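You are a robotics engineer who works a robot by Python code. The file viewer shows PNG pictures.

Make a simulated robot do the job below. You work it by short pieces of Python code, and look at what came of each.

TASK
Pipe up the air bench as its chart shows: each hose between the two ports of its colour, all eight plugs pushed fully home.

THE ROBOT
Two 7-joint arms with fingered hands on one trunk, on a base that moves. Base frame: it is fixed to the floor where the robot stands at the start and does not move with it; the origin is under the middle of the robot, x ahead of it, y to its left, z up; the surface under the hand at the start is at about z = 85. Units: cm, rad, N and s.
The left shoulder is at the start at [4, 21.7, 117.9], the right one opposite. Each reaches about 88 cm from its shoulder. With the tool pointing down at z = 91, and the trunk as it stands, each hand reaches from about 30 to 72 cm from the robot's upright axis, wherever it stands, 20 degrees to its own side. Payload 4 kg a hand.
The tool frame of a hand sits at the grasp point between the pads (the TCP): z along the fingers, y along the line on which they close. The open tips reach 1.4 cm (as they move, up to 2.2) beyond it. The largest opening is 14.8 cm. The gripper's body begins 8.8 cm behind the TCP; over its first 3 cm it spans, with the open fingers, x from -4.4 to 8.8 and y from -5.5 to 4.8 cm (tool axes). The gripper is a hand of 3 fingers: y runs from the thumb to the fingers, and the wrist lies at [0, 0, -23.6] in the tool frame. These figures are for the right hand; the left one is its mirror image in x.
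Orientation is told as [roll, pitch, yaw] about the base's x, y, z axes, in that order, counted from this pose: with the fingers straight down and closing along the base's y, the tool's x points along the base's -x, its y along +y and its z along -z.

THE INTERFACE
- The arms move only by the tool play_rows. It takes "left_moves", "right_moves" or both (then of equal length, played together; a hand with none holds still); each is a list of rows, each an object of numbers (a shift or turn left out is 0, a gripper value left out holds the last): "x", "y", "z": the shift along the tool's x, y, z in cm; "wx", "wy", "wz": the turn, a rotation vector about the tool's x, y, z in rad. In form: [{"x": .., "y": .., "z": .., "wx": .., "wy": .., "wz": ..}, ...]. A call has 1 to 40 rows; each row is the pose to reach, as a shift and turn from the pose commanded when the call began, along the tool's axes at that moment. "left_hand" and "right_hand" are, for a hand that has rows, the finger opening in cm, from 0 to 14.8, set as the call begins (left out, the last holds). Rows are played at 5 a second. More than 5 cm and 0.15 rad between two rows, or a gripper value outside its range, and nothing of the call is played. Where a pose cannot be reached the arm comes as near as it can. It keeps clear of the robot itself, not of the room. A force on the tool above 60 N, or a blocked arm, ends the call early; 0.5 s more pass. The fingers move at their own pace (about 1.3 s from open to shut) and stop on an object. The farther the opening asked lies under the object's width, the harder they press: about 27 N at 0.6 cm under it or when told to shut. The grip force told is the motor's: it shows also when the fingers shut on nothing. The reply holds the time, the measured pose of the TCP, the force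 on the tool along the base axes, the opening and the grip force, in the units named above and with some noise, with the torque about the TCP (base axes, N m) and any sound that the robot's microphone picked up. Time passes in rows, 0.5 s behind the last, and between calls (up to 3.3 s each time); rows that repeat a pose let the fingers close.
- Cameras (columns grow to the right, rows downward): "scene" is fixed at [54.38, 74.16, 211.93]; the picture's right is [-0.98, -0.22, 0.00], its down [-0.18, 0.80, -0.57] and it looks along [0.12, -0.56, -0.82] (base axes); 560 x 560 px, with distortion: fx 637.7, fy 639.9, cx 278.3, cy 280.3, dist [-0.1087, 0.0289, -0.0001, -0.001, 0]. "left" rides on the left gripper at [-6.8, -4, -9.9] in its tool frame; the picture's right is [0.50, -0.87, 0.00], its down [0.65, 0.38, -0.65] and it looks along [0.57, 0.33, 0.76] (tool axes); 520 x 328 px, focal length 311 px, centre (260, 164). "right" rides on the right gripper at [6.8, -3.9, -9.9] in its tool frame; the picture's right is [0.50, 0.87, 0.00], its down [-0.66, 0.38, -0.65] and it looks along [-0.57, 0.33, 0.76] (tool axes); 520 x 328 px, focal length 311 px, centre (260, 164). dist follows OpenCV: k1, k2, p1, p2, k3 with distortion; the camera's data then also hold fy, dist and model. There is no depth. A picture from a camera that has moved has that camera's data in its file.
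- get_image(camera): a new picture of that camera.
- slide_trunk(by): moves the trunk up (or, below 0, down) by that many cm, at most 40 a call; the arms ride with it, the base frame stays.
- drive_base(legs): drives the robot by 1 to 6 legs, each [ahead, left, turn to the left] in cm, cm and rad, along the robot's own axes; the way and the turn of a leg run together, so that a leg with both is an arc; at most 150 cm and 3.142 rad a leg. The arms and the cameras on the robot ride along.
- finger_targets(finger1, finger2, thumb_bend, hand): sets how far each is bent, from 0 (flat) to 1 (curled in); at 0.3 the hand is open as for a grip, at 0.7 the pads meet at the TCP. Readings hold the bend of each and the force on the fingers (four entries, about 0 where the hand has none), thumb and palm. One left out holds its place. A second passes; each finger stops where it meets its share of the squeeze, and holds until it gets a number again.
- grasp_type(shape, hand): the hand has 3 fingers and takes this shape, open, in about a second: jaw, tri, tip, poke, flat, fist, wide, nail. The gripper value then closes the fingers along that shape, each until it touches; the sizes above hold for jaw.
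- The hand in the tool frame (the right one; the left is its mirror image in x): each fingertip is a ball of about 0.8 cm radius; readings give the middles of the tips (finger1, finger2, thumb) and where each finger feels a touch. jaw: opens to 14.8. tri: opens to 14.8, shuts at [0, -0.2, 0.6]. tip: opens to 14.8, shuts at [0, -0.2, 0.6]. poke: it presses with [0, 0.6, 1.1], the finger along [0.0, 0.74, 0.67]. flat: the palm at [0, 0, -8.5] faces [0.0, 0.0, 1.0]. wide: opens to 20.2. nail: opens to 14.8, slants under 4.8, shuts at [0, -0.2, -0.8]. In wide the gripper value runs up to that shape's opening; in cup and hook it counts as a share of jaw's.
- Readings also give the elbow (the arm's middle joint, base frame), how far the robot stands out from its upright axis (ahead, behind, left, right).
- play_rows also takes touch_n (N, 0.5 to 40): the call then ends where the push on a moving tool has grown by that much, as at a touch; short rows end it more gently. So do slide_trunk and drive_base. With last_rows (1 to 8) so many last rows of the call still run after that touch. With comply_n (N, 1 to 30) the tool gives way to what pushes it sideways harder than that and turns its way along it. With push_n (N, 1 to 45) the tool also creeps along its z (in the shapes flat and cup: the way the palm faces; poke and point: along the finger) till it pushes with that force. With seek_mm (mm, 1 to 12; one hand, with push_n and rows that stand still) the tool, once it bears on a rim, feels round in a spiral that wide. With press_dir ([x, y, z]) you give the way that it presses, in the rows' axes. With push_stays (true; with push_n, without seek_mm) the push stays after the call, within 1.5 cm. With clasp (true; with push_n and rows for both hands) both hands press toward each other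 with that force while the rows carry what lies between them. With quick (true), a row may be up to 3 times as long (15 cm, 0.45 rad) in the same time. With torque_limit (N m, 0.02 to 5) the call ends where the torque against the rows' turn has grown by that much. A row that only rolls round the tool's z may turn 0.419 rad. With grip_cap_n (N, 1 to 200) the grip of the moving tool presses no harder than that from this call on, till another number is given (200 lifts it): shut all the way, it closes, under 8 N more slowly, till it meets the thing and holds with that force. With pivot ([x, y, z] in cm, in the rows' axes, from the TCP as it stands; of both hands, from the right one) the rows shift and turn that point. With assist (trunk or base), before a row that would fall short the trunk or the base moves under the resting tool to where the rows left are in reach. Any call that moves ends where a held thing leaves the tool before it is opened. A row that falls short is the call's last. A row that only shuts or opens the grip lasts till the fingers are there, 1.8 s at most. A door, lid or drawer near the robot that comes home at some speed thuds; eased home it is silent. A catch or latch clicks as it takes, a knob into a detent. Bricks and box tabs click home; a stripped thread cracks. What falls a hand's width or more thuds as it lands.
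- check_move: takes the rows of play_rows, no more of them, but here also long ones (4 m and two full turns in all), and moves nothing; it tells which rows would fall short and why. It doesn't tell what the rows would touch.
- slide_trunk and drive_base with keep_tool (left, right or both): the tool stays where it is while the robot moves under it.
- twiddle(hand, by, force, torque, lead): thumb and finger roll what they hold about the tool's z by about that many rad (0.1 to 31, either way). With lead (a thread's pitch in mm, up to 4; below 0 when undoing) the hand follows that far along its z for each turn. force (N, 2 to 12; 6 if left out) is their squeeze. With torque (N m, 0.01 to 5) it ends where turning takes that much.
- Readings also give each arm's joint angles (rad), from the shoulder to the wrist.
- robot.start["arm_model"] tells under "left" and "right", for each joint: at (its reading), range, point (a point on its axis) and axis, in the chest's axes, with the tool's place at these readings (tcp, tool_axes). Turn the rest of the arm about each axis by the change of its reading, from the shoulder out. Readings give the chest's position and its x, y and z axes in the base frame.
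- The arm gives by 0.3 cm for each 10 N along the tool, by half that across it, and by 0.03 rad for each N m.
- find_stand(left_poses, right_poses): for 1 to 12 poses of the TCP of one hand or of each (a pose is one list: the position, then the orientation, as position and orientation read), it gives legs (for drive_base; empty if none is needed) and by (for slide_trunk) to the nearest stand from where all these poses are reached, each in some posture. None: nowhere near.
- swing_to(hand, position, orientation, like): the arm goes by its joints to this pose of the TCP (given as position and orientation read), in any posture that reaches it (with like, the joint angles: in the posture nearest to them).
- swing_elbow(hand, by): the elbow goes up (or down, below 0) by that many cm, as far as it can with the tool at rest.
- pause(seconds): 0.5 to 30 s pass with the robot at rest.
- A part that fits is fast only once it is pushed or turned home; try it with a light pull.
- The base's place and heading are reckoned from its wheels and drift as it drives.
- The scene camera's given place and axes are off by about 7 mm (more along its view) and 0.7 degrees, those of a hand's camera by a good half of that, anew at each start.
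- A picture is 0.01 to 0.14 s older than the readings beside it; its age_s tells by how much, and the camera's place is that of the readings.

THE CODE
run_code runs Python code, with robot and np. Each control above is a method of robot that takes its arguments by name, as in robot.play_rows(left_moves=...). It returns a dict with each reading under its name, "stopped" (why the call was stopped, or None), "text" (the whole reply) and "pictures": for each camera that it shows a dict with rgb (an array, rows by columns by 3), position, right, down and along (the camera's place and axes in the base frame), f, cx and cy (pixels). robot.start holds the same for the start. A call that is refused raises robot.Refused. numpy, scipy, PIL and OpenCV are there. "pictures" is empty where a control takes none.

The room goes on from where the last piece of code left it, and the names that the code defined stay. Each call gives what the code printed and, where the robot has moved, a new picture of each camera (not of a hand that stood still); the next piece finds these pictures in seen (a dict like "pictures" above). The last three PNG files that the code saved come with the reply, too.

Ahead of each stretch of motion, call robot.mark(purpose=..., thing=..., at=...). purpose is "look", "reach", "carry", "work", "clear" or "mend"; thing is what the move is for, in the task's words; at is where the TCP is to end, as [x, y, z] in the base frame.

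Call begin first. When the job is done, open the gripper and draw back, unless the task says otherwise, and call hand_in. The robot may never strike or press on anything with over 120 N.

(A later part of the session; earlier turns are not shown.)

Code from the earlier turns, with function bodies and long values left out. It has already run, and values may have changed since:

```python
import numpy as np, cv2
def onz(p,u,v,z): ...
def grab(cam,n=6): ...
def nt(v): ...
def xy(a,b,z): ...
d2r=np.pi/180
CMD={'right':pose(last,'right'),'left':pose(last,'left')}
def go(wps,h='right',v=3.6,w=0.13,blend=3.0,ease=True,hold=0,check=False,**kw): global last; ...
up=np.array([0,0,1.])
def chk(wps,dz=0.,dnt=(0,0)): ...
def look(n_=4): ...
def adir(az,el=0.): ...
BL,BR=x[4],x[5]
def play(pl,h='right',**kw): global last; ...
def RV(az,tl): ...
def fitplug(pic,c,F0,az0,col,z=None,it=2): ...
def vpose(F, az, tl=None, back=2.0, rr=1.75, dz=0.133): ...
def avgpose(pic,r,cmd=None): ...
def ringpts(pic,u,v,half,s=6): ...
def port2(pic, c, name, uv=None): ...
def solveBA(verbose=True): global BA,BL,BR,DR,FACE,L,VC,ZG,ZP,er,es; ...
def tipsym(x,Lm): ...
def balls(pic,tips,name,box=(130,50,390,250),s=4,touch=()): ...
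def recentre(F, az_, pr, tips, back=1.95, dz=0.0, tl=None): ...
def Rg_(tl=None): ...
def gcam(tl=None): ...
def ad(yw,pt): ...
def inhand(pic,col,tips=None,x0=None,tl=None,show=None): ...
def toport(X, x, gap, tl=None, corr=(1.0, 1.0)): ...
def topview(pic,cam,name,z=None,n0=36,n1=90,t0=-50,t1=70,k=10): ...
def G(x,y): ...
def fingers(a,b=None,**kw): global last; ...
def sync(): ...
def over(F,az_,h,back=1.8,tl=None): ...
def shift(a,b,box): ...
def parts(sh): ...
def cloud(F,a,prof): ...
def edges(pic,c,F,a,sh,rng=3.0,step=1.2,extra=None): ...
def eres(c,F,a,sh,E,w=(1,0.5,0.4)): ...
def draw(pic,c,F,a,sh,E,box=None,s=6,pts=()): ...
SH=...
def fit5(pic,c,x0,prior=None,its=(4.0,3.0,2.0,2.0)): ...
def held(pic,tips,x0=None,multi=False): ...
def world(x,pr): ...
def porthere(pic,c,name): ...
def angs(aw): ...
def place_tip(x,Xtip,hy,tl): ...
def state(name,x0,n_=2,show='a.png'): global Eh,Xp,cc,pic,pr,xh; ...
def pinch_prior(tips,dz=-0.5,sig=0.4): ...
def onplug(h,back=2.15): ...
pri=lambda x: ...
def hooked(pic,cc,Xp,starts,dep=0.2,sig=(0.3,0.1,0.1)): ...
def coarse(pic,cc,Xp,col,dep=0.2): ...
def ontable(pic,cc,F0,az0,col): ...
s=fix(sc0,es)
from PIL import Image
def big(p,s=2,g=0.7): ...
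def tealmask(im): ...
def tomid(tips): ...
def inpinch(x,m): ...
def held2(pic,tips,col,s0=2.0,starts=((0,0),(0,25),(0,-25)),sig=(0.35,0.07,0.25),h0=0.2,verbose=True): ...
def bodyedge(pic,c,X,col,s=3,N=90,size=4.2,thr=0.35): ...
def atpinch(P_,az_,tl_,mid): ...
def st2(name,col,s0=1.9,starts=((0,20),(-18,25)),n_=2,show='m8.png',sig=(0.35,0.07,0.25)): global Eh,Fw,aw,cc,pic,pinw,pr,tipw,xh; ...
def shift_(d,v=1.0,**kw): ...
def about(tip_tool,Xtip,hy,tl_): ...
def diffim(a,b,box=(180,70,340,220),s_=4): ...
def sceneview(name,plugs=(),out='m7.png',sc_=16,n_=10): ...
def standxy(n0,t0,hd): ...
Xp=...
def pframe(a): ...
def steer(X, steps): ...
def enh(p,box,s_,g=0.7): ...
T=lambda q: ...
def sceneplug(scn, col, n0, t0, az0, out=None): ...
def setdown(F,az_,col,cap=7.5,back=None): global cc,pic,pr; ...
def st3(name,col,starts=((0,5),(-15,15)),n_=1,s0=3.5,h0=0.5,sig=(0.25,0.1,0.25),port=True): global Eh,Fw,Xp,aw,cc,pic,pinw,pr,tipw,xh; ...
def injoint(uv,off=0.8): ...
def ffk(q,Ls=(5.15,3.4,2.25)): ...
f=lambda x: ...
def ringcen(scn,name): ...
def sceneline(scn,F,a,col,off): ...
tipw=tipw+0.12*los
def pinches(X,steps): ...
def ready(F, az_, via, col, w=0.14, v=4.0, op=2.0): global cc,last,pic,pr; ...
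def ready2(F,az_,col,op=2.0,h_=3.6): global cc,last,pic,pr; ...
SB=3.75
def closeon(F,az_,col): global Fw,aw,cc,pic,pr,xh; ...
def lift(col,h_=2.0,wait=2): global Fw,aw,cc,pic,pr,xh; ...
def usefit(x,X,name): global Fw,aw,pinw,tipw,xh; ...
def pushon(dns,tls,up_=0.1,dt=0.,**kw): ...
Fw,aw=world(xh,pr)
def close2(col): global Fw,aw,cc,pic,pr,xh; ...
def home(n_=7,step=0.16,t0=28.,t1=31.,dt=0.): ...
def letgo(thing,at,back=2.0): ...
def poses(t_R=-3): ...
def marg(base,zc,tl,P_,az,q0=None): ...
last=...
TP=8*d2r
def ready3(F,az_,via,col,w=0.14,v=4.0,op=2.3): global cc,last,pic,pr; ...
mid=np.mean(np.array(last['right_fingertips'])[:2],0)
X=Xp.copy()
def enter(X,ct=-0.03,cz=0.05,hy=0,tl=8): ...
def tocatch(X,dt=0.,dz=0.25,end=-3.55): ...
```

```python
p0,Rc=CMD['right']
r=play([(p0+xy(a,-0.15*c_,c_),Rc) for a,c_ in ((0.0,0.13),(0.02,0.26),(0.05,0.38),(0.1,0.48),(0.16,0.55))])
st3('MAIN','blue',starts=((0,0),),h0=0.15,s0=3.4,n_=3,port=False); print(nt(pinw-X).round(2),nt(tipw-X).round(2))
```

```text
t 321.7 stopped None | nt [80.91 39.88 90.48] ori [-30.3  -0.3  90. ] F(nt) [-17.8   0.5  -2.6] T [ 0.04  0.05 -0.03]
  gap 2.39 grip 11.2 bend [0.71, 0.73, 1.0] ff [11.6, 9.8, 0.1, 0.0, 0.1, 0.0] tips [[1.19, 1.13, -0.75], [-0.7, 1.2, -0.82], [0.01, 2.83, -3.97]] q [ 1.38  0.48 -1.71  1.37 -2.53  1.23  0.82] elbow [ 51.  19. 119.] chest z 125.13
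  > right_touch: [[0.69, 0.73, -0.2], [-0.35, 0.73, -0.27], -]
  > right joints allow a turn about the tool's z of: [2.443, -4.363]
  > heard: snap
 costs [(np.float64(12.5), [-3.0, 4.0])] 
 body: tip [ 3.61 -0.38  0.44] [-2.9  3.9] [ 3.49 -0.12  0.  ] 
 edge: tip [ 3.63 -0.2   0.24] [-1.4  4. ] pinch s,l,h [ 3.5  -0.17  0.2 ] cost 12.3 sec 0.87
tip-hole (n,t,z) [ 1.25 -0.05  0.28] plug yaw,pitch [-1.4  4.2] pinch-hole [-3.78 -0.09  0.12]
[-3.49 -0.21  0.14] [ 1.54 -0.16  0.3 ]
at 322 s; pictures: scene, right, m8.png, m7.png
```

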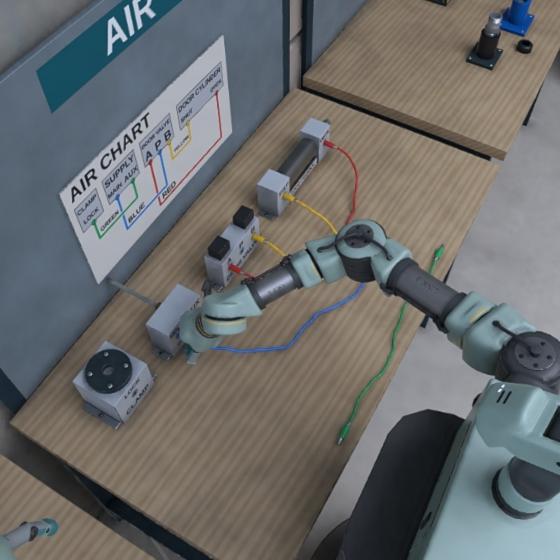

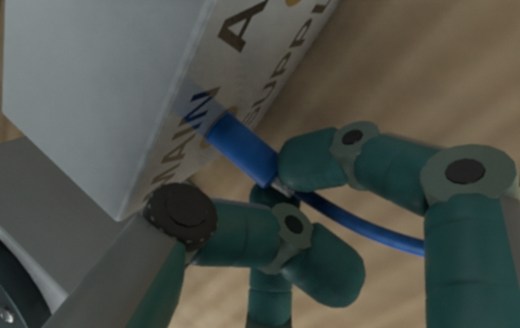

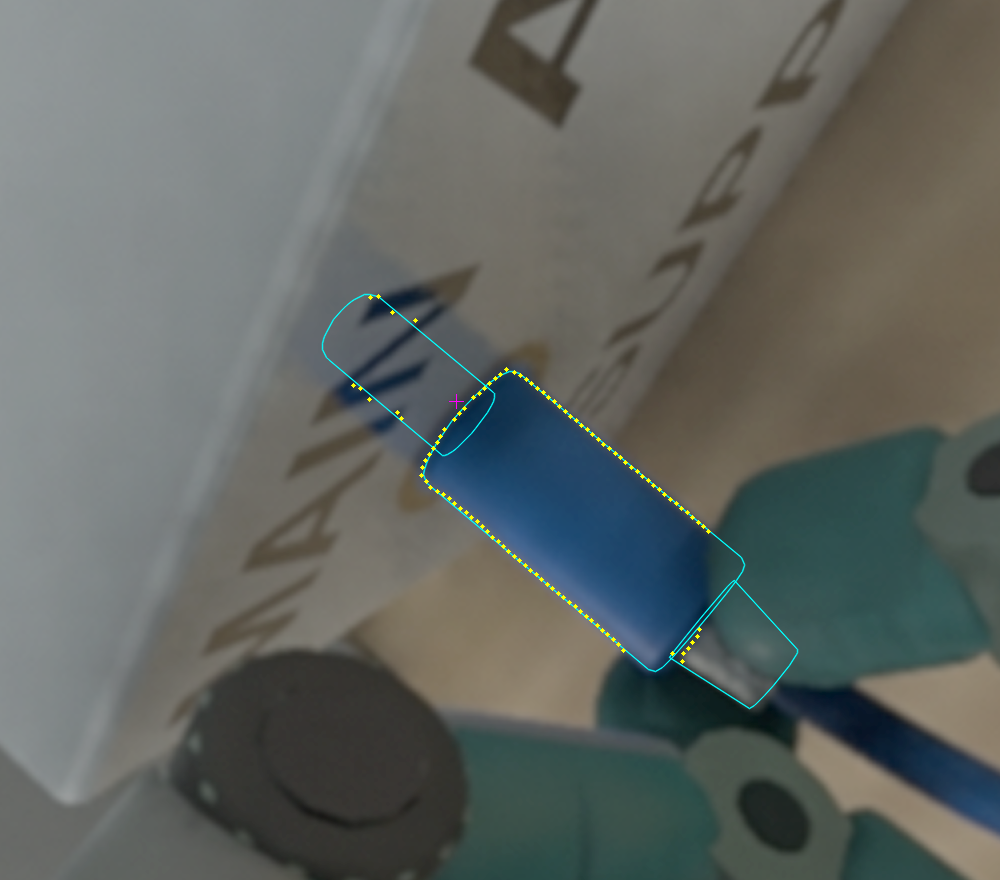

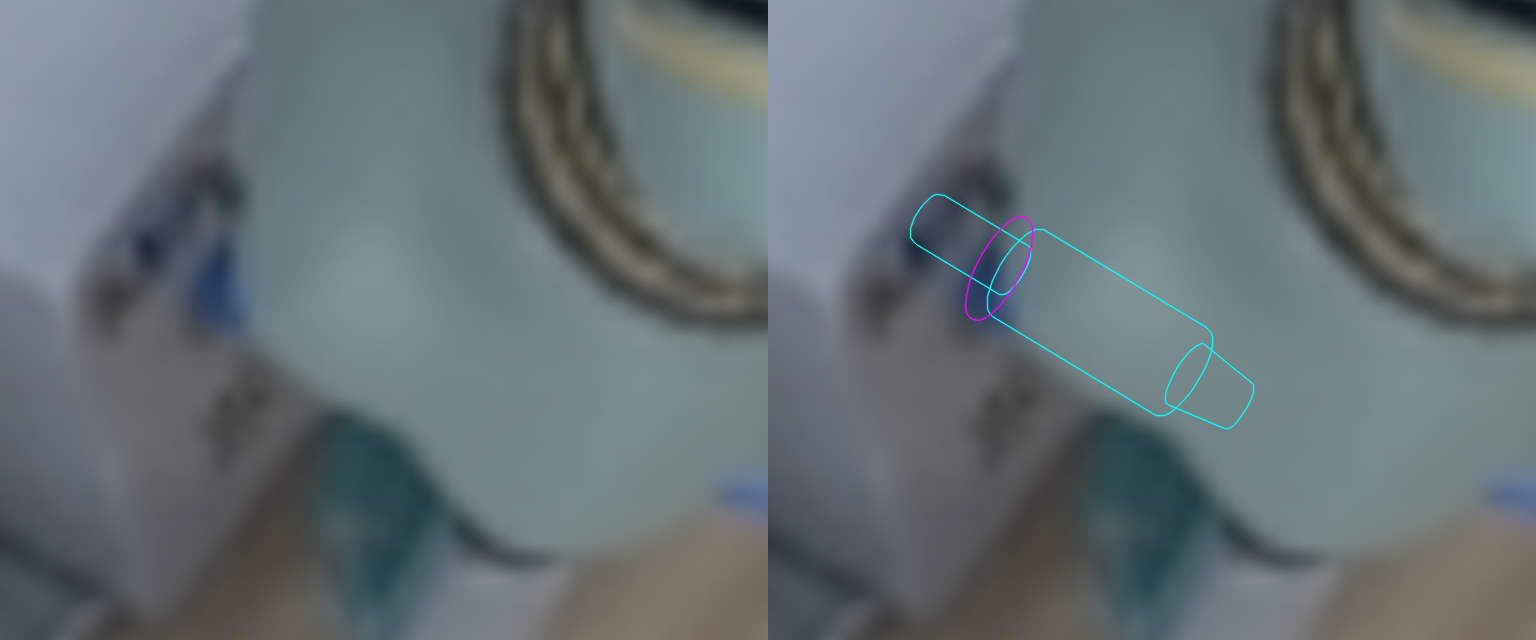

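```python
letgo('blue hose plug in SUPPLY MAIN',xy(76,39.8,95),back=1.9)
scn,_=grab('scene',10); topview(scn,s,'m6.png')
pic,pr,cc=look(3); Image.fromarray(pic['rgb']).resize((1040,656),Image.LANCZOS).save('m8.png')
```

```text
t 323.2 stopped None | nt [80.01 39.86 90.42] ori [-31.1  -0.1  90.1] F(nt) [ 2.5  1.8 -0.4] T [ 0.03 -0.01  0.02]
  gap 2.77 grip 2.8 bend [0.73, 0.73, 1.0] ff [2.4, 3.5, 0.0, 0.0, 0.1, 0.0] tips [[0.86, 0.41, -0.7], [-1.05, 0.42, -0.51], [-0.05, 2.78, -4.06]] q [ 1.38  0.51 -1.72  1.45 -2.59  1.25  0.87] elbow [ 51.  18. 118.] chest z 125.18
  > right_touch: [[0.54, -0.18, 0.1], [-0.77, -0.15, 0.06], -]
  > right joints allow a turn about the tool's z of: [2.443, -4.363]
t 324.5 stopped None | nt [79.81 39.75 90.44] ori [-30.9  -0.3  90. ] F(nt) [-0.8 -0.2  0.1] T [ 0.01  0.04 -0.01]
  gap 3.64 grip 0.1 bend [0.6, 0.6, 1.0] ff [0.1, 0.1, 0.1, 0.1, 0.0, 0.0] tips [[2.32, 1.26, 0.5], [-2.26, 1.23, 0.6], [-0.09, 2.77, -3.72]] q [ 1.38  0.52 -1.72  1.46 -2.59  1.26  0.87] elbow [ 51.  18. 118.] chest z 125.23
  > right_mean force: [0.6, -0.1, -0.41]
at 325 s; pictures: scene, right, m6.png, m8.png
```

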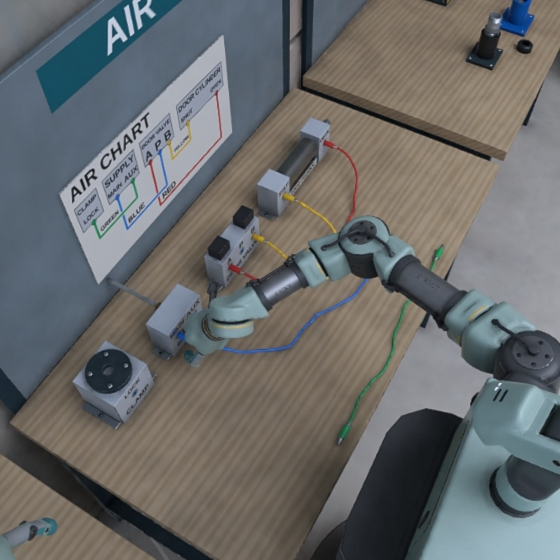

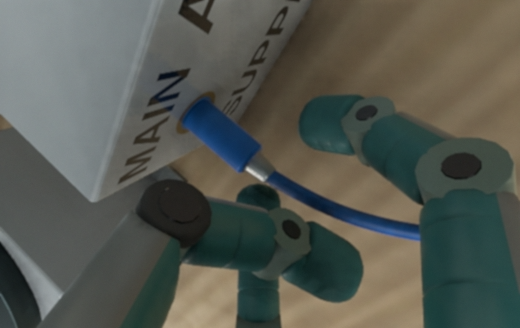

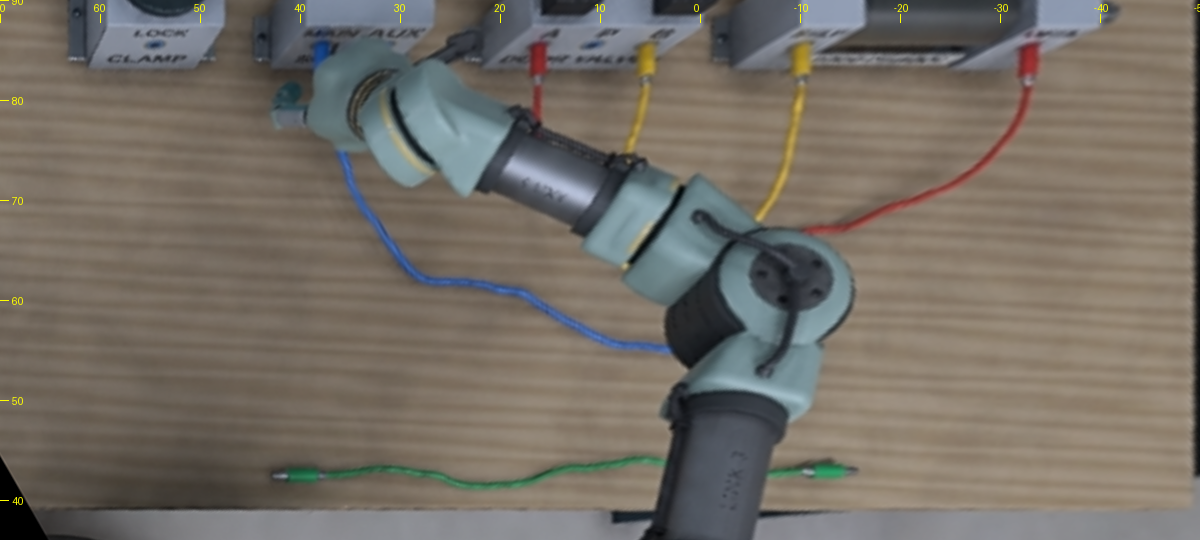

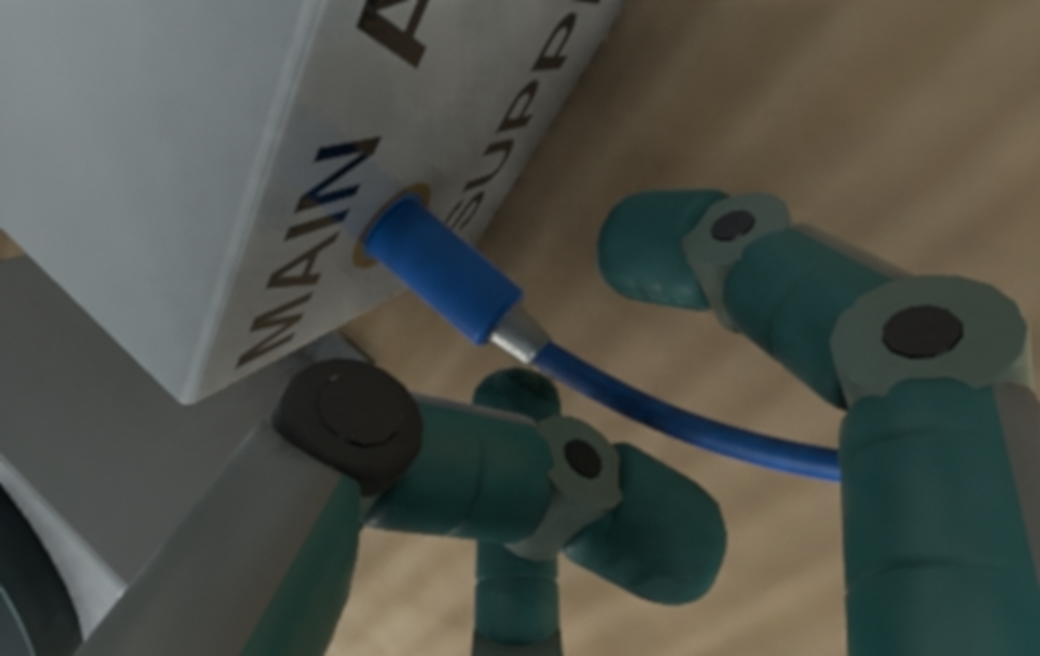

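```python
T_=onz(s,389,251.5,ZG); print(nt(T_))
az=-92*d2r; F=T_-adir(az)*2.6; F[2]=ZG; print(nt(F))
p0,Rc=CMD['right']
ex=[(p0+xy(-1.5,0,1.0),Rc),(p0+xy(-4.0,-1.5,5.0),RV(-6*d2r,26*d2r)),(xy(63,15,96),RV(-52*d2r,16*d2r))]
W=ex+[over(F,az,7.0,SB,TP)]
print(chk(W+[over(F,az,0,SB,TP)]))
robot.mark(purpose='reach',thing='blue hose plug for VALVE P',at=list(np.round(over(F,az,0,SB,TP)[0],1)))
r=go(W,w=0.14,v=4.0)
scn,_=grab('scene',6); topview(scn,s,'m6.png')
pic,pr,cc=look(3); Image.fromarray(pic['rgb']).resize((1040,656),Image.LANCZOS).save('m8.png')
```

```text
[53.622 -6.736 85.684]
[53.713 -4.138 85.684]
every row is in reach
t 328.3 stopped None | nt [53.91 -1.57 92.42] ori [-8.4  0.  -1.8] F(nt) [-0.9  0.6  0.5] T [-0.02 -0.02  0.01]
  gap 3.72 grip 0.0 bend [0.6, 0.6, 1.0] ff [0.0, 0.0, 0.0, 0.0, 0.0, 0.0] tips [[2.32, 1.31, 0.59], [-2.26, 1.23, 0.6], [-0.09, 2.77, -3.72]] q [ 1.37  1.43 -1.63  1.68 -2.26  1.63  1.45] elbow [ 27.  -3. 123.] chest z 125.03
  > right joints allow a turn about the tool's z of: [1.571, -4.538]
at 328 s; pictures: scene, right, m6.png, m8.png
```

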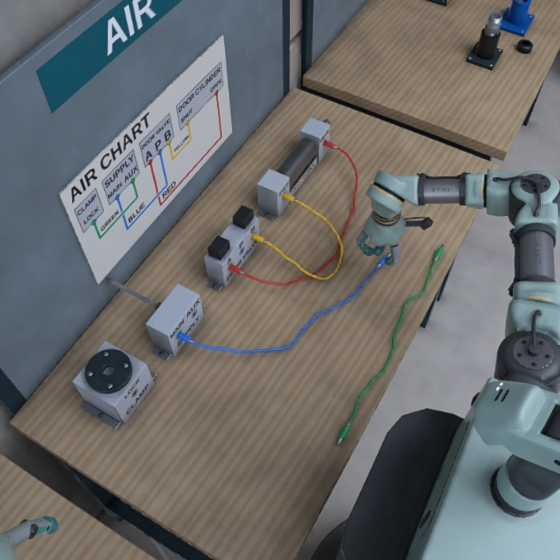

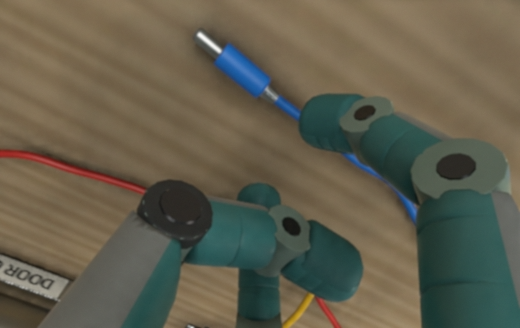

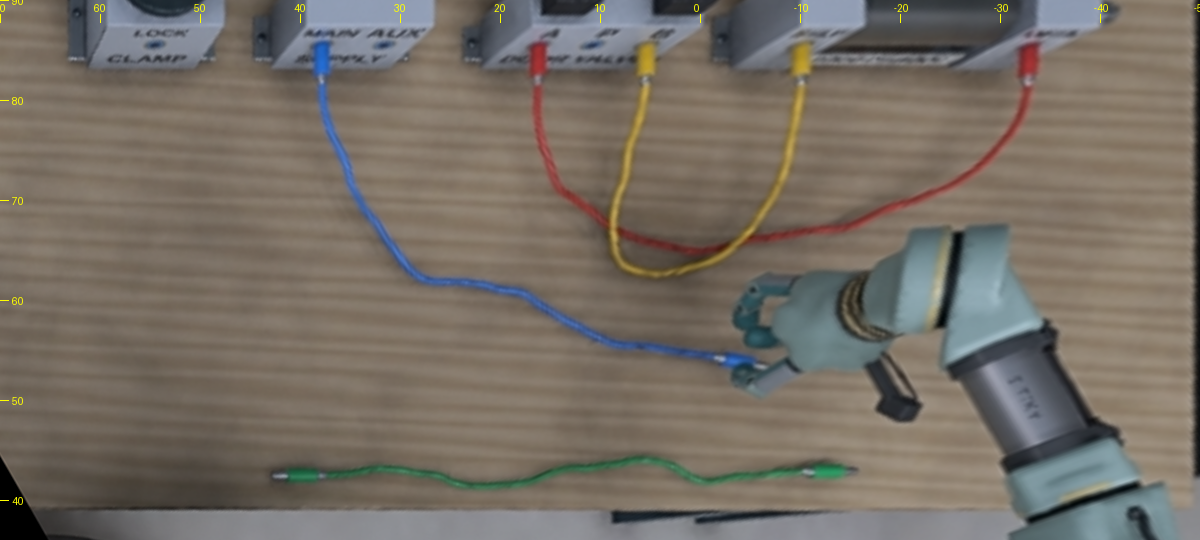

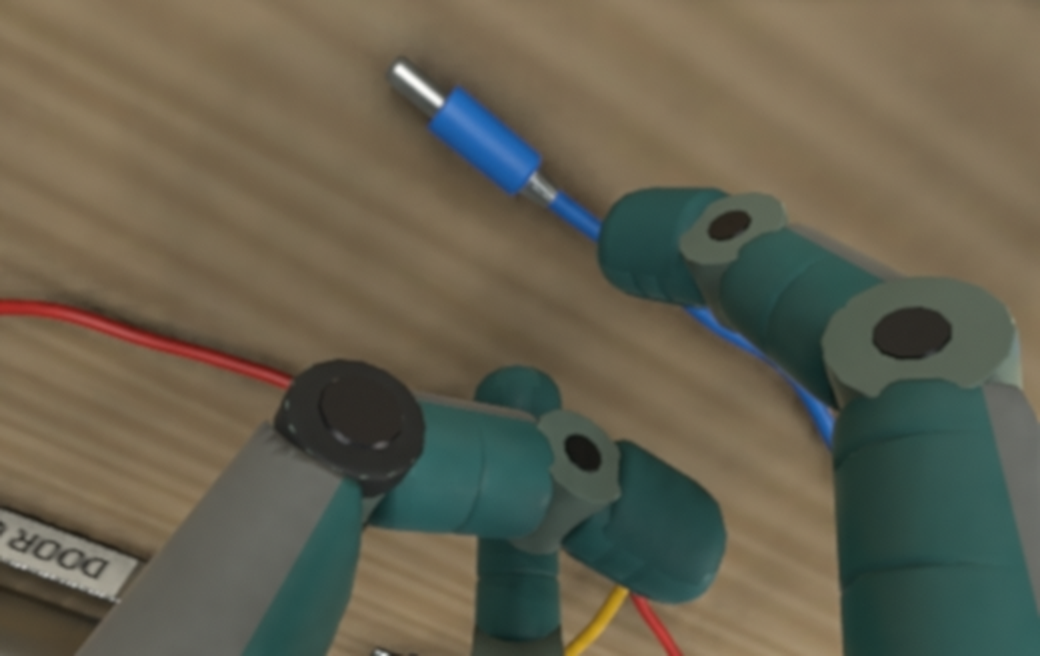

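```python
c0=onz(cc,243,70,ZG); a0=onz(cc,200,36,ZG)-c0; a0=nt(a0); az=np.arctan2(a0[1],a0[0]); F=c0+adir(az)*BL/2
F,az,E=ontable(pic,cc,F,az,'blue'); F[2]=ZG
CMD['right']=(pr[0],CMD['right'][1])
o_=ready3(F,az,[],'blue',v=0.9,w=0.05,op=2.0)
if o_:
    F,az=o_; tp=np.array(last['right_fingertips'])
    if tp[0,0]-tp[1,0]>2.6: F,az,rl=setdown(F,az,'blue',cap=10)
Image.fromarray(pic['rgb']).resize((1040,656),Image.LANCZOS).save('m7.png')
```

```text
plug front [53.5  -5.02 85.68] az -100.7 res 0.2
 edge fit [53.52 -5.01 85.66] -100.6 0.12
t 330.8 stopped None | nt [53.87 -2.3  88.84] ori [ -8.1  -0.2 -10.5] F(nt) [-0.1 -0.4  0.9] T [-0.02  0.   -0.03]
  gap 2.03 grip 0.2 bend [0.7, 0.71, 0.58] ff [0.0, 0.1, 0.0, 0.0, 0.1, 0.1] tips [[1.55, 0.91, -0.79], [-1.52, 0.83, -0.85], [0.01, -1.87, -0.93]] q [ 1.32  1.39 -1.69  1.59 -2.2   1.5   1.63] elbow [ 28.  -3. 122.] chest z 125.04
  > right joints allow a turn about the tool's z of: [1.396, -4.712]
t 331.9 stopped None | nt [54.15 -2.23 88.85] ori [ -8.1  -0.2 -10.5] F(nt) [-0.4  0.7 -0.4] T [-0.01 -0.01  0.  ]
  gap 2.4 grip 0.0 bend [0.7, 0.71, 1.0] ff [0.0, 0.1, 0.0, 0.0, 0.0, 0.0] tips [[1.55, 0.91, -0.79], [-1.52, 0.83, -0.85], [-0.02, 2.68, -3.94]] q [ 1.32  1.39 -1.69  1.59 -2.2   1.5   1.62] elbow [ 28.  -3. 123.] chest z 125.04
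  > right_mean force: [0.11, 0.08, 0.11]
plug front [53.52 -5.01 85.68] az -100.6 res 0.18
 edge fit [53.55 -5.   85.64] -100.8 0.11
[[-3.81 -1.55  3.81]
 [-3.75  1.52  3.89]
 [-6.01 -0.01  6.68]]
t 335.2 stopped stopped in row 9 (right hand): the force on the tool changed by as much as was asked; the commanded pose now lies on the row's line, as far along as the tool got | nt [53.82 -2.23 85.16] ori [ -8.1  -0.2 -10.5] F(nt) [-0.4  0.7  1.5] T [ 0.05 -0.04  0.01]
  gap 2.65 grip 1.0 bend [0.71, 0.71, 1.0] ff [1.1, 0.7, 0.1, 0.0, 0.1, 0.0] tips [[1.44, 0.91, -0.9], [-1.52, 0.83, -0.85], [-0.01, 2.69, -4.38]] q [ 1.23  1.35 -1.69  1.54 -2.17  1.38  1.68] elbow [ 29.  -2. 121.] chest z 125.04
  > right_touch: [[1.53, 1.43, -0.15], [-1.63, 1.43, -0.03], -]
  > right joints allow a turn about the tool's z of: [1.396, -4.712]
  > stopped in row 9 (right hand): the force on the tool changed by as much as was asked; the commanded pose now lies on the row's line, as far along as the tool got
plug front [53.46 -4.96 85.68] az -100.6 res 0.22
 edge fit [53.44 -4.96 85.74] -100.8 0.2
[[-3.83 -1.53  0.19]
 [-3.76  1.43  0.16]
 [-6.09 -0.1   3.38]]
at 335 s; pictures: scene, right, m8.png, m7.png
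```

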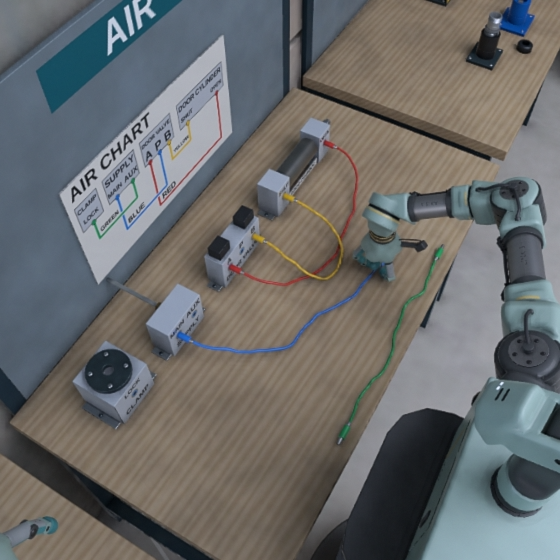

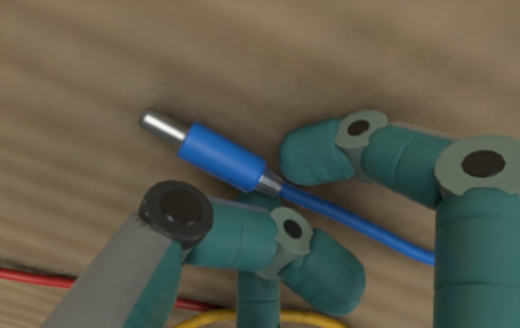

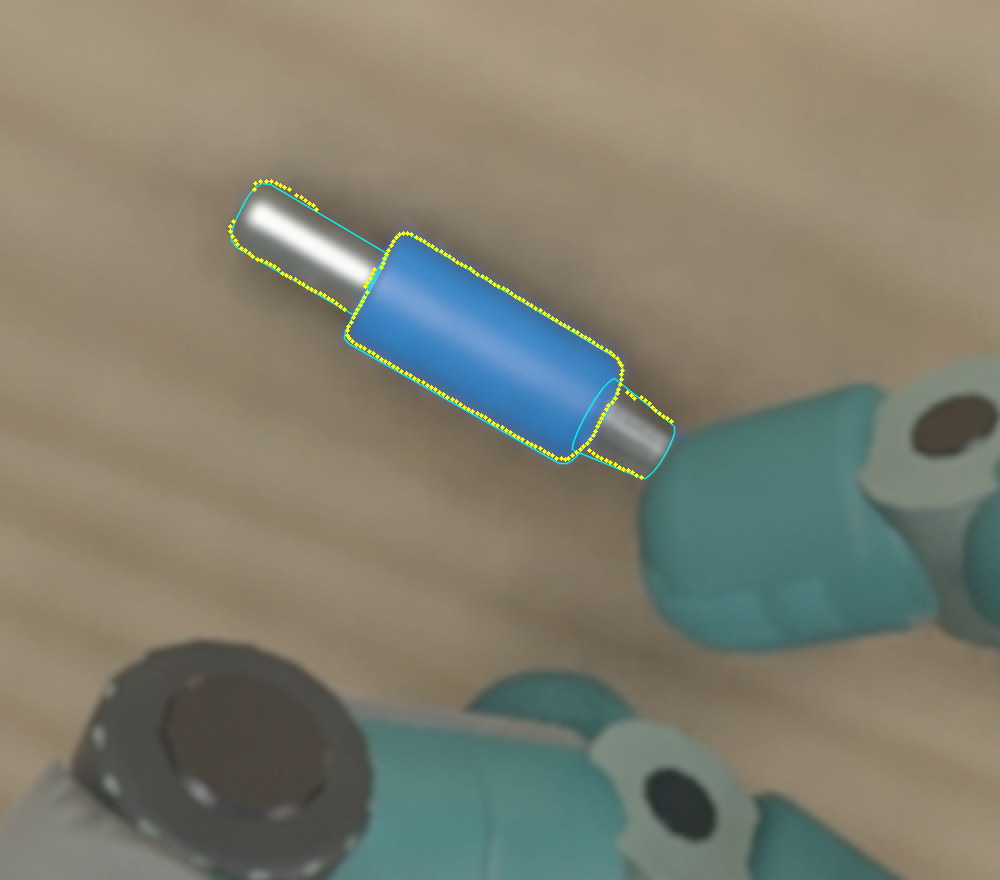

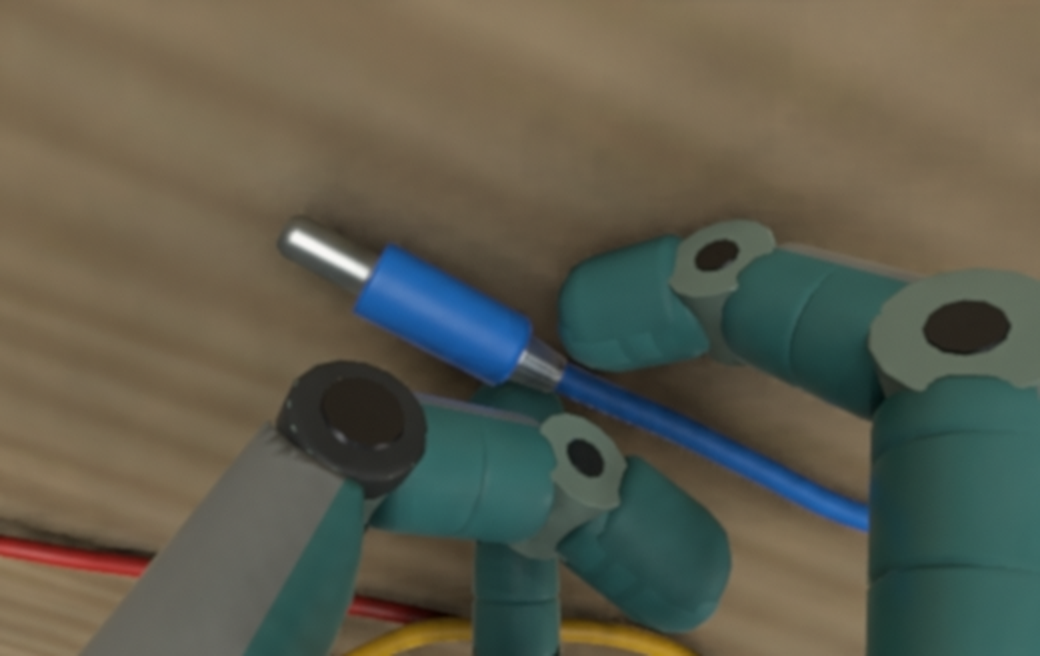

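```python
close2('blue')
if min(last['right_finger forces'][:2])<0.8: close2('blue')
```

```text
t 336.0 stopped None | nt [54.02 -2.32 85.1 ] ori [ -8.1  -0.2 -10.5] F(nt) [ 0.6 -0.   3.7] T [ 0.03 -0.03  0.  ]
  gap 2.69 grip 1.7 bend [0.72, 0.72, 1.0] ff [1.2, 2.3, 0.0, 0.1, 0.0, 0.0] tips [[1.37, 0.74, -0.8], [-1.3, 0.66, -0.82], [0.0, 2.63, -4.34]] q [ 1.23  1.35 -1.69  1.54 -2.17  1.38  1.68] elbow [ 29.  -2. 121.] chest z 125.04
  > right_mean force: [0.12, 0.33, 2.67]
  > right_touch: [[1.31, 1.18, -0.12], [-1.24, 1.06, -0.09], -]
 costs [(np.float64(15.0), [-1.0, 23.0]), (np.float64(15.0), [-1.0, 23.0])] 
 body: tip [ 3.76 -0.22  2.45] [-1.  22.6] [ 3.69  0.1  -0.1 ] 
 edge: tip [ 3.84 -0.02  2.23] [-1.  22.7] pinch s,l,h [ 3.67 -0.1   0.14] cost 14.4 sec 0.95
[53.48 -5.04 85.74] [-101.4    0.8]
at 336 s; pictures: scene, m8.png
```

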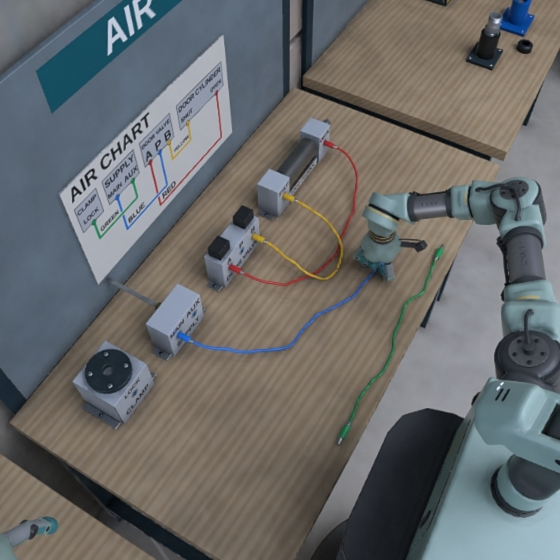

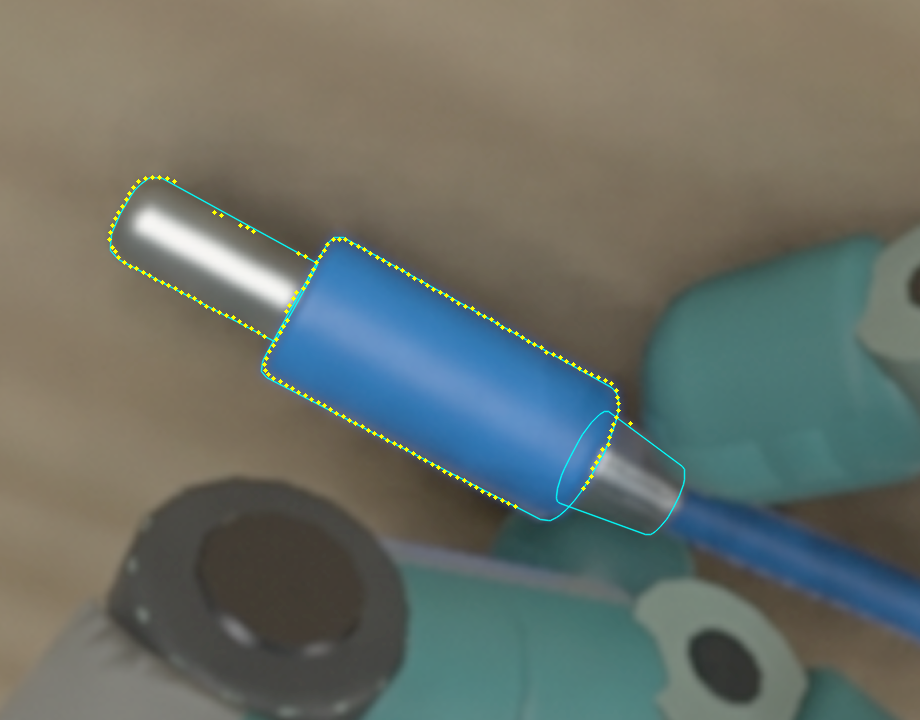

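```python
def gripped():
    tp=np.array(last['right_fingertips']); return tp[0,0]-tp[1,0]<1.95 and min(last['right_finger forces'][:2])>0.8
close2('blue'); print(gripped())
```

```text
t 336.9 stopped None | nt [54.02 -2.18 85.25] ori [ -8.1  -0.3 -10.5] F(nt) [-0.6  1.1  3.9] T [ 0.02  0.01 -0.02]
  gap 2.67 grip 1.8 bend [0.72, 0.73, 1.0] ff [1.5, 2.2, 0.0, 0.0, 0.1, 0.0] tips [[1.16, 0.58, -0.66], [-1.08, 0.65, -0.75], [0.02, 2.74, -3.97]] q [ 1.23  1.35 -1.69  1.54 -2.17  1.38  1.68] elbow [ 29.  -2. 121.] chest z 125.07
  > right_mean force: [0.59, 0.33, 3.95]
  > right_touch: [[0.93, 0.92, 0.0], [-0.73, 0.8, 0.11], -]
 costs [(np.float64(11.6), [-0.0, 21.0]), (np.float64(12.7), [-3.0, 26.0])] 
 body: tip [ 3.85 -0.27  2.4 ] [-0.1 21.5] [ 3.65  0.23 -0.22] 
 edge: tip [ 3.94 -0.07  2.19] [-0.5 22.5] pinch s,l,h [ 3.65 -0.01  0.1 ] cost 12.9 sec 0.85
[53.44 -5.09 85.75] [-100.9    0.6]
False
at 337 s; pictures: scene, m8.png
```

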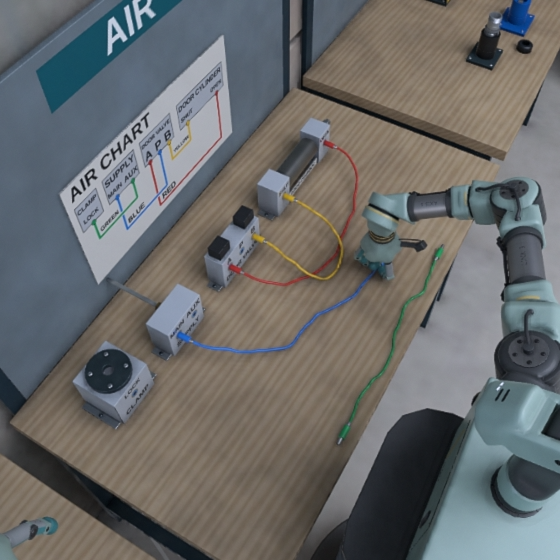

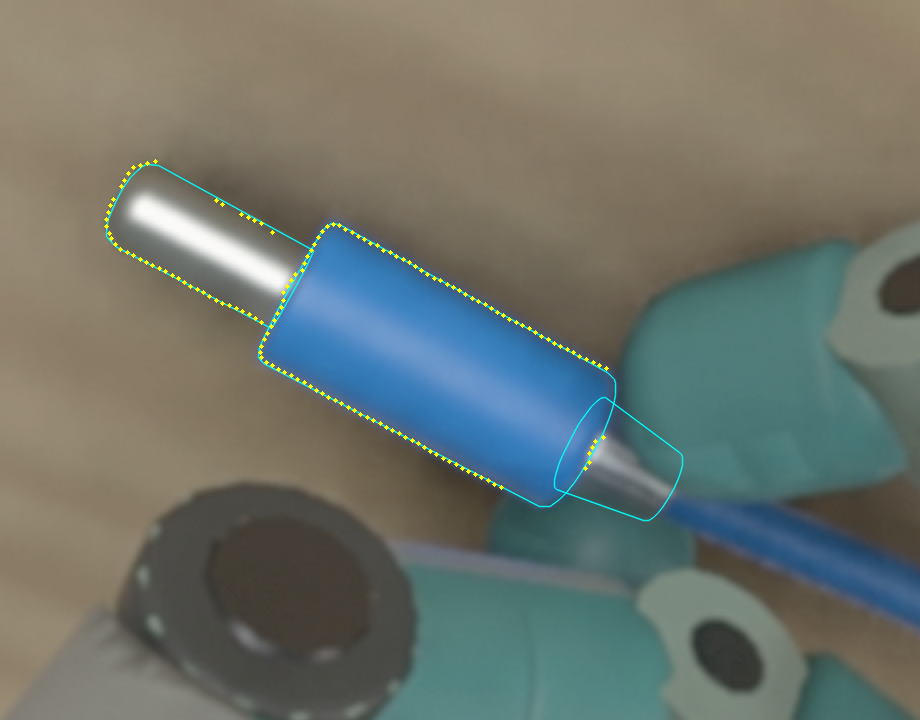

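```python
close2('blue'); print(gripped())
```

```text
t 337.9 stopped None | nt [54.06 -2.11 85.21] ori [ -8.1  -0.3 -10.5] F(nt) [0.7 1.3 5.4] T [ 0.03 -0.01 -0.02]
  gap 2.79 grip 2.9 bend [0.73, 0.73, 1.0] ff [2.4, 3.0, 0.1, 0.0, 0.0, 0.0] tips [[0.93, 0.51, -0.58], [-0.88, 0.33, -0.53], [0.06, 2.74, -4.19]] q [ 1.23  1.35 -1.69  1.54 -2.17  1.39  1.68] elbow [ 29.  -2. 121.] chest z 125.07
  > right_mean force: [0.67, 0.98, 4.6]
  > right_touch: [[0.47, 0.72, 0.15], [-0.27, 0.57, 0.17], -]
 costs [(np.float64(13.2), [-1.0, 22.0]), (np.float64(13.2), [-1.0, 22.0])] 
 body: tip [ 4.02 -0.27  2.37] [-0.6 22. ] [ 3.59  0.19 -0.2 ] 
 edge: tip [ 4.1  -0.1   2.19] [-1.3 23. ] pinch s,l,h [ 3.59 -0.04  0.09] cost 10.5 sec 0.78
[53.46 -5.13 85.68] [-101.7    1.1]
True
at 338 s; pictures: scene, m8.png
```

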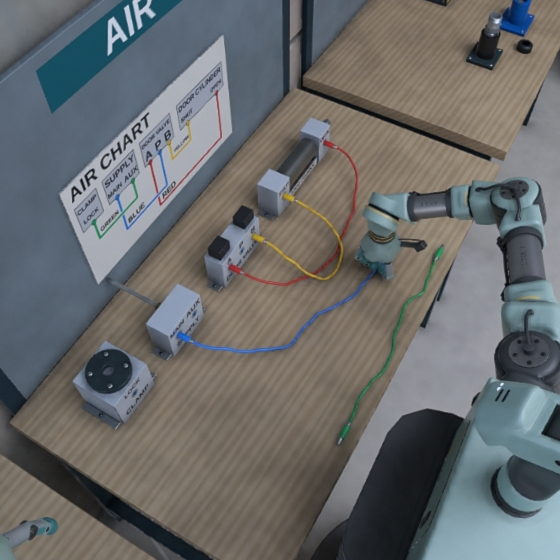

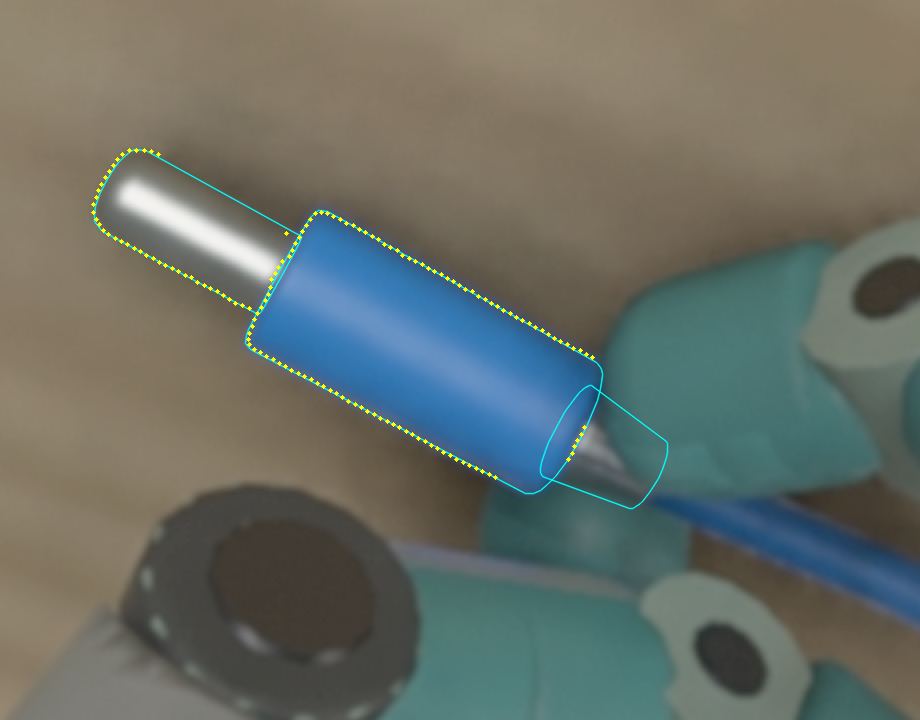

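```python
sync(); p0,Rc=CMD['right']
r=play([(p0+up*0.12,Rc),(p0+up*0.25,Rc)])
def onrim():
    tc=last.get('right_touch'); return tc
print(onrim())
pic,pr,cc=look(3)
xh,E,q_=held2(pic,last['right_fingertips'],'blue',s0=3.55,starts=((0,23),),sig=(0.3,0.1,0.3),h0=0.3); Fw,aw=world(xh,pr); print(nt(Fw).round(2),angs(aw).round(1))
draw(pic,cc,Fw,aw,SH,E,box=(110,60,340,240),s=4).save('m8.png')
```

```text
t 338.9 stopped None | nt [54.04 -2.18 85.42] ori [ -8.1  -0.2 -10.5] F(nt) [1.  0.4 2. ] T [ 0.07 -0.03 -0.02]
  gap 2.97 grip 1.2 bend [0.72, 0.73, 1.0] ff [0.5, 1.4, 0.0, 0.1, 0.1, 0.1] tips [[0.99, 0.38, -0.51], [-0.95, 0.41, -0.5], [0.06, 2.74, -4.19]] q [ 1.23  1.35 -1.69  1.54 -2.17  1.39  1.68] elbow [ 29.  -3. 121.] chest z 125.07
  > right_touch: [[0.33, 0.66, 0.29], [-0.31, 0.57, 0.25], -]
  > right joints allow a turn about the tool's z of: [1.396, -4.712]
[[0.33, 0.66, 0.29], [-0.31, 0.57, 0.25], None]
 costs [(np.float64(10.2), [-1.0, 22.0])] 
 body: tip [ 4.09 -0.35  2.29] [-1.1 21.7] [ 3.59  0.23 -0.17] 
 edge: tip [ 4.2  -0.12  2.04] [-1.4 22.6] pinch s,l,h [ 3.59 -0.02  0.18] cost 9.5 sec 0.74
[53.34 -5.22 85.71] [-101.8    0.7]
at 339 s; pictures: scene, m8.png
```

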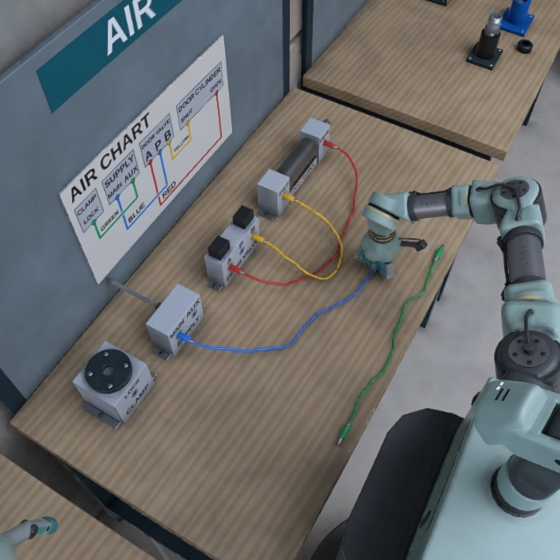

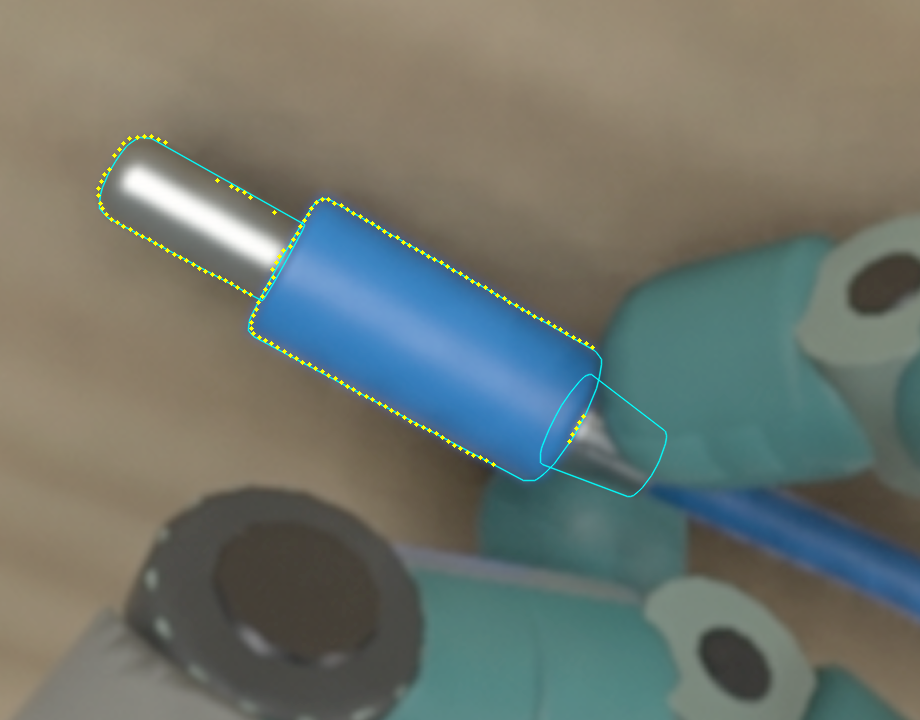

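```python
close2('blue'); print(gripped(),onrim())
```

```text
t 340.1 stopped None | nt [54.  -2.2 85.3] ori [ -8.1  -0.2 -10.5] F(nt) [ 0.5  0.1 -0.4] T [ 0.04 -0.02  0.  ]
  gap 3.0 grip 0.8 bend [0.74, 0.74, 1.0] ff [0.1, 0.4, 0.0, 0.0, 0.0, 0.0] tips [[0.83, 0.22, -0.65], [-0.82, 0.22, -0.62], [-0.02, 2.66, -4.28]] q [ 1.23  1.35 -1.69  1.54 -2.17  1.39  1.68] elbow [ 29.  -3. 121.] chest z 125.16
  > right_mean force: [0.4, 0.66, 1.25]
  > right_touch: [-, [-0.39, -0.08, -0.18], -]
 costs [(np.float64(10.6), [-1.0, 22.0]), (np.float64(10.6), [-1.0, 22.0])] 
 body: tip [ 4.25 -0.21  2.43] [-0.8 21.8] [ 3.64  0.14 -0.08] 
 edge: tip [ 4.34 -0.03  2.24] [-1.2 22.3] pinch s,l,h [ 3.64 -0.07  0.17] cost 10.6 sec 0.86
[53.37 -5.47 85.7 ] [-101.6    0.4]
False [None, [-0.39, -0.08, -0.18], None]
at 340 s; pictures: scene, m8.png
```

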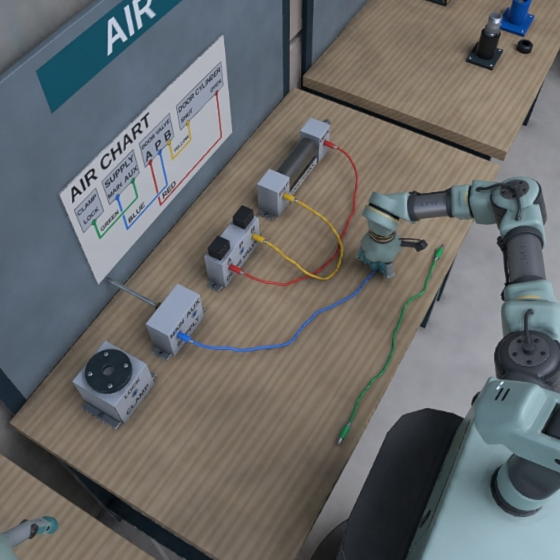

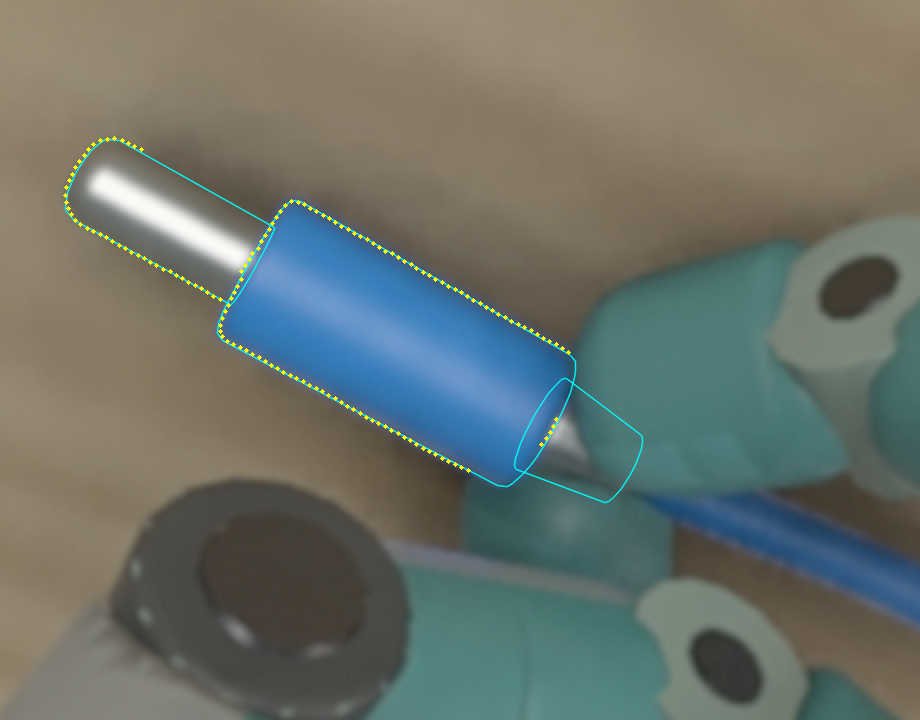

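```python
close2('blue'); print(gripped(),onrim())
```

```text
t 341.2 stopped None | nt [54.02 -2.18 85.33] ori [ -8.1  -0.2 -10.5] F(nt) [ 0.2 -0.2 -0.4] T [-0.   -0.03  0.01]
  gap 3.03 grip 0.8 bend [0.74, 0.74, 1.0] ff [0.0, 1.1, 0.1, 0.0, 0.0, 0.0] tips [[0.89, 0.16, -0.52], [-0.82, 0.22, -0.62], [0.01, 2.57, -4.38]] q [ 1.23  1.35 -1.69  1.54 -2.17  1.39  1.68] elbow [ 29.  -3. 121.] chest z 125.16
  > right_mean force: [0.23, 0.17, 0.79]
  > right_touch: [-, [-0.27, 0.02, 0.05], -]
 costs [(np.float64(10.2), [1.0, 22.0]), (np.float64(10.2), [1.0, 22.0])] 
 body: tip [ 4.27 -0.1   2.44] [ 1.2 21.7] [ 3.61  0.16 -0.15] 
 edge: tip [4.36 0.1  2.23] [ 0.8 22.4] pinch s,l,h [ 3.62 -0.07  0.14] cost 9.7 sec 0.96
[53.47 -5.49 85.71] [-99.7   0.6]
False [None, [-0.27, 0.02, 0.05], None]
at 341 s; pictures: scene, m8.png
```

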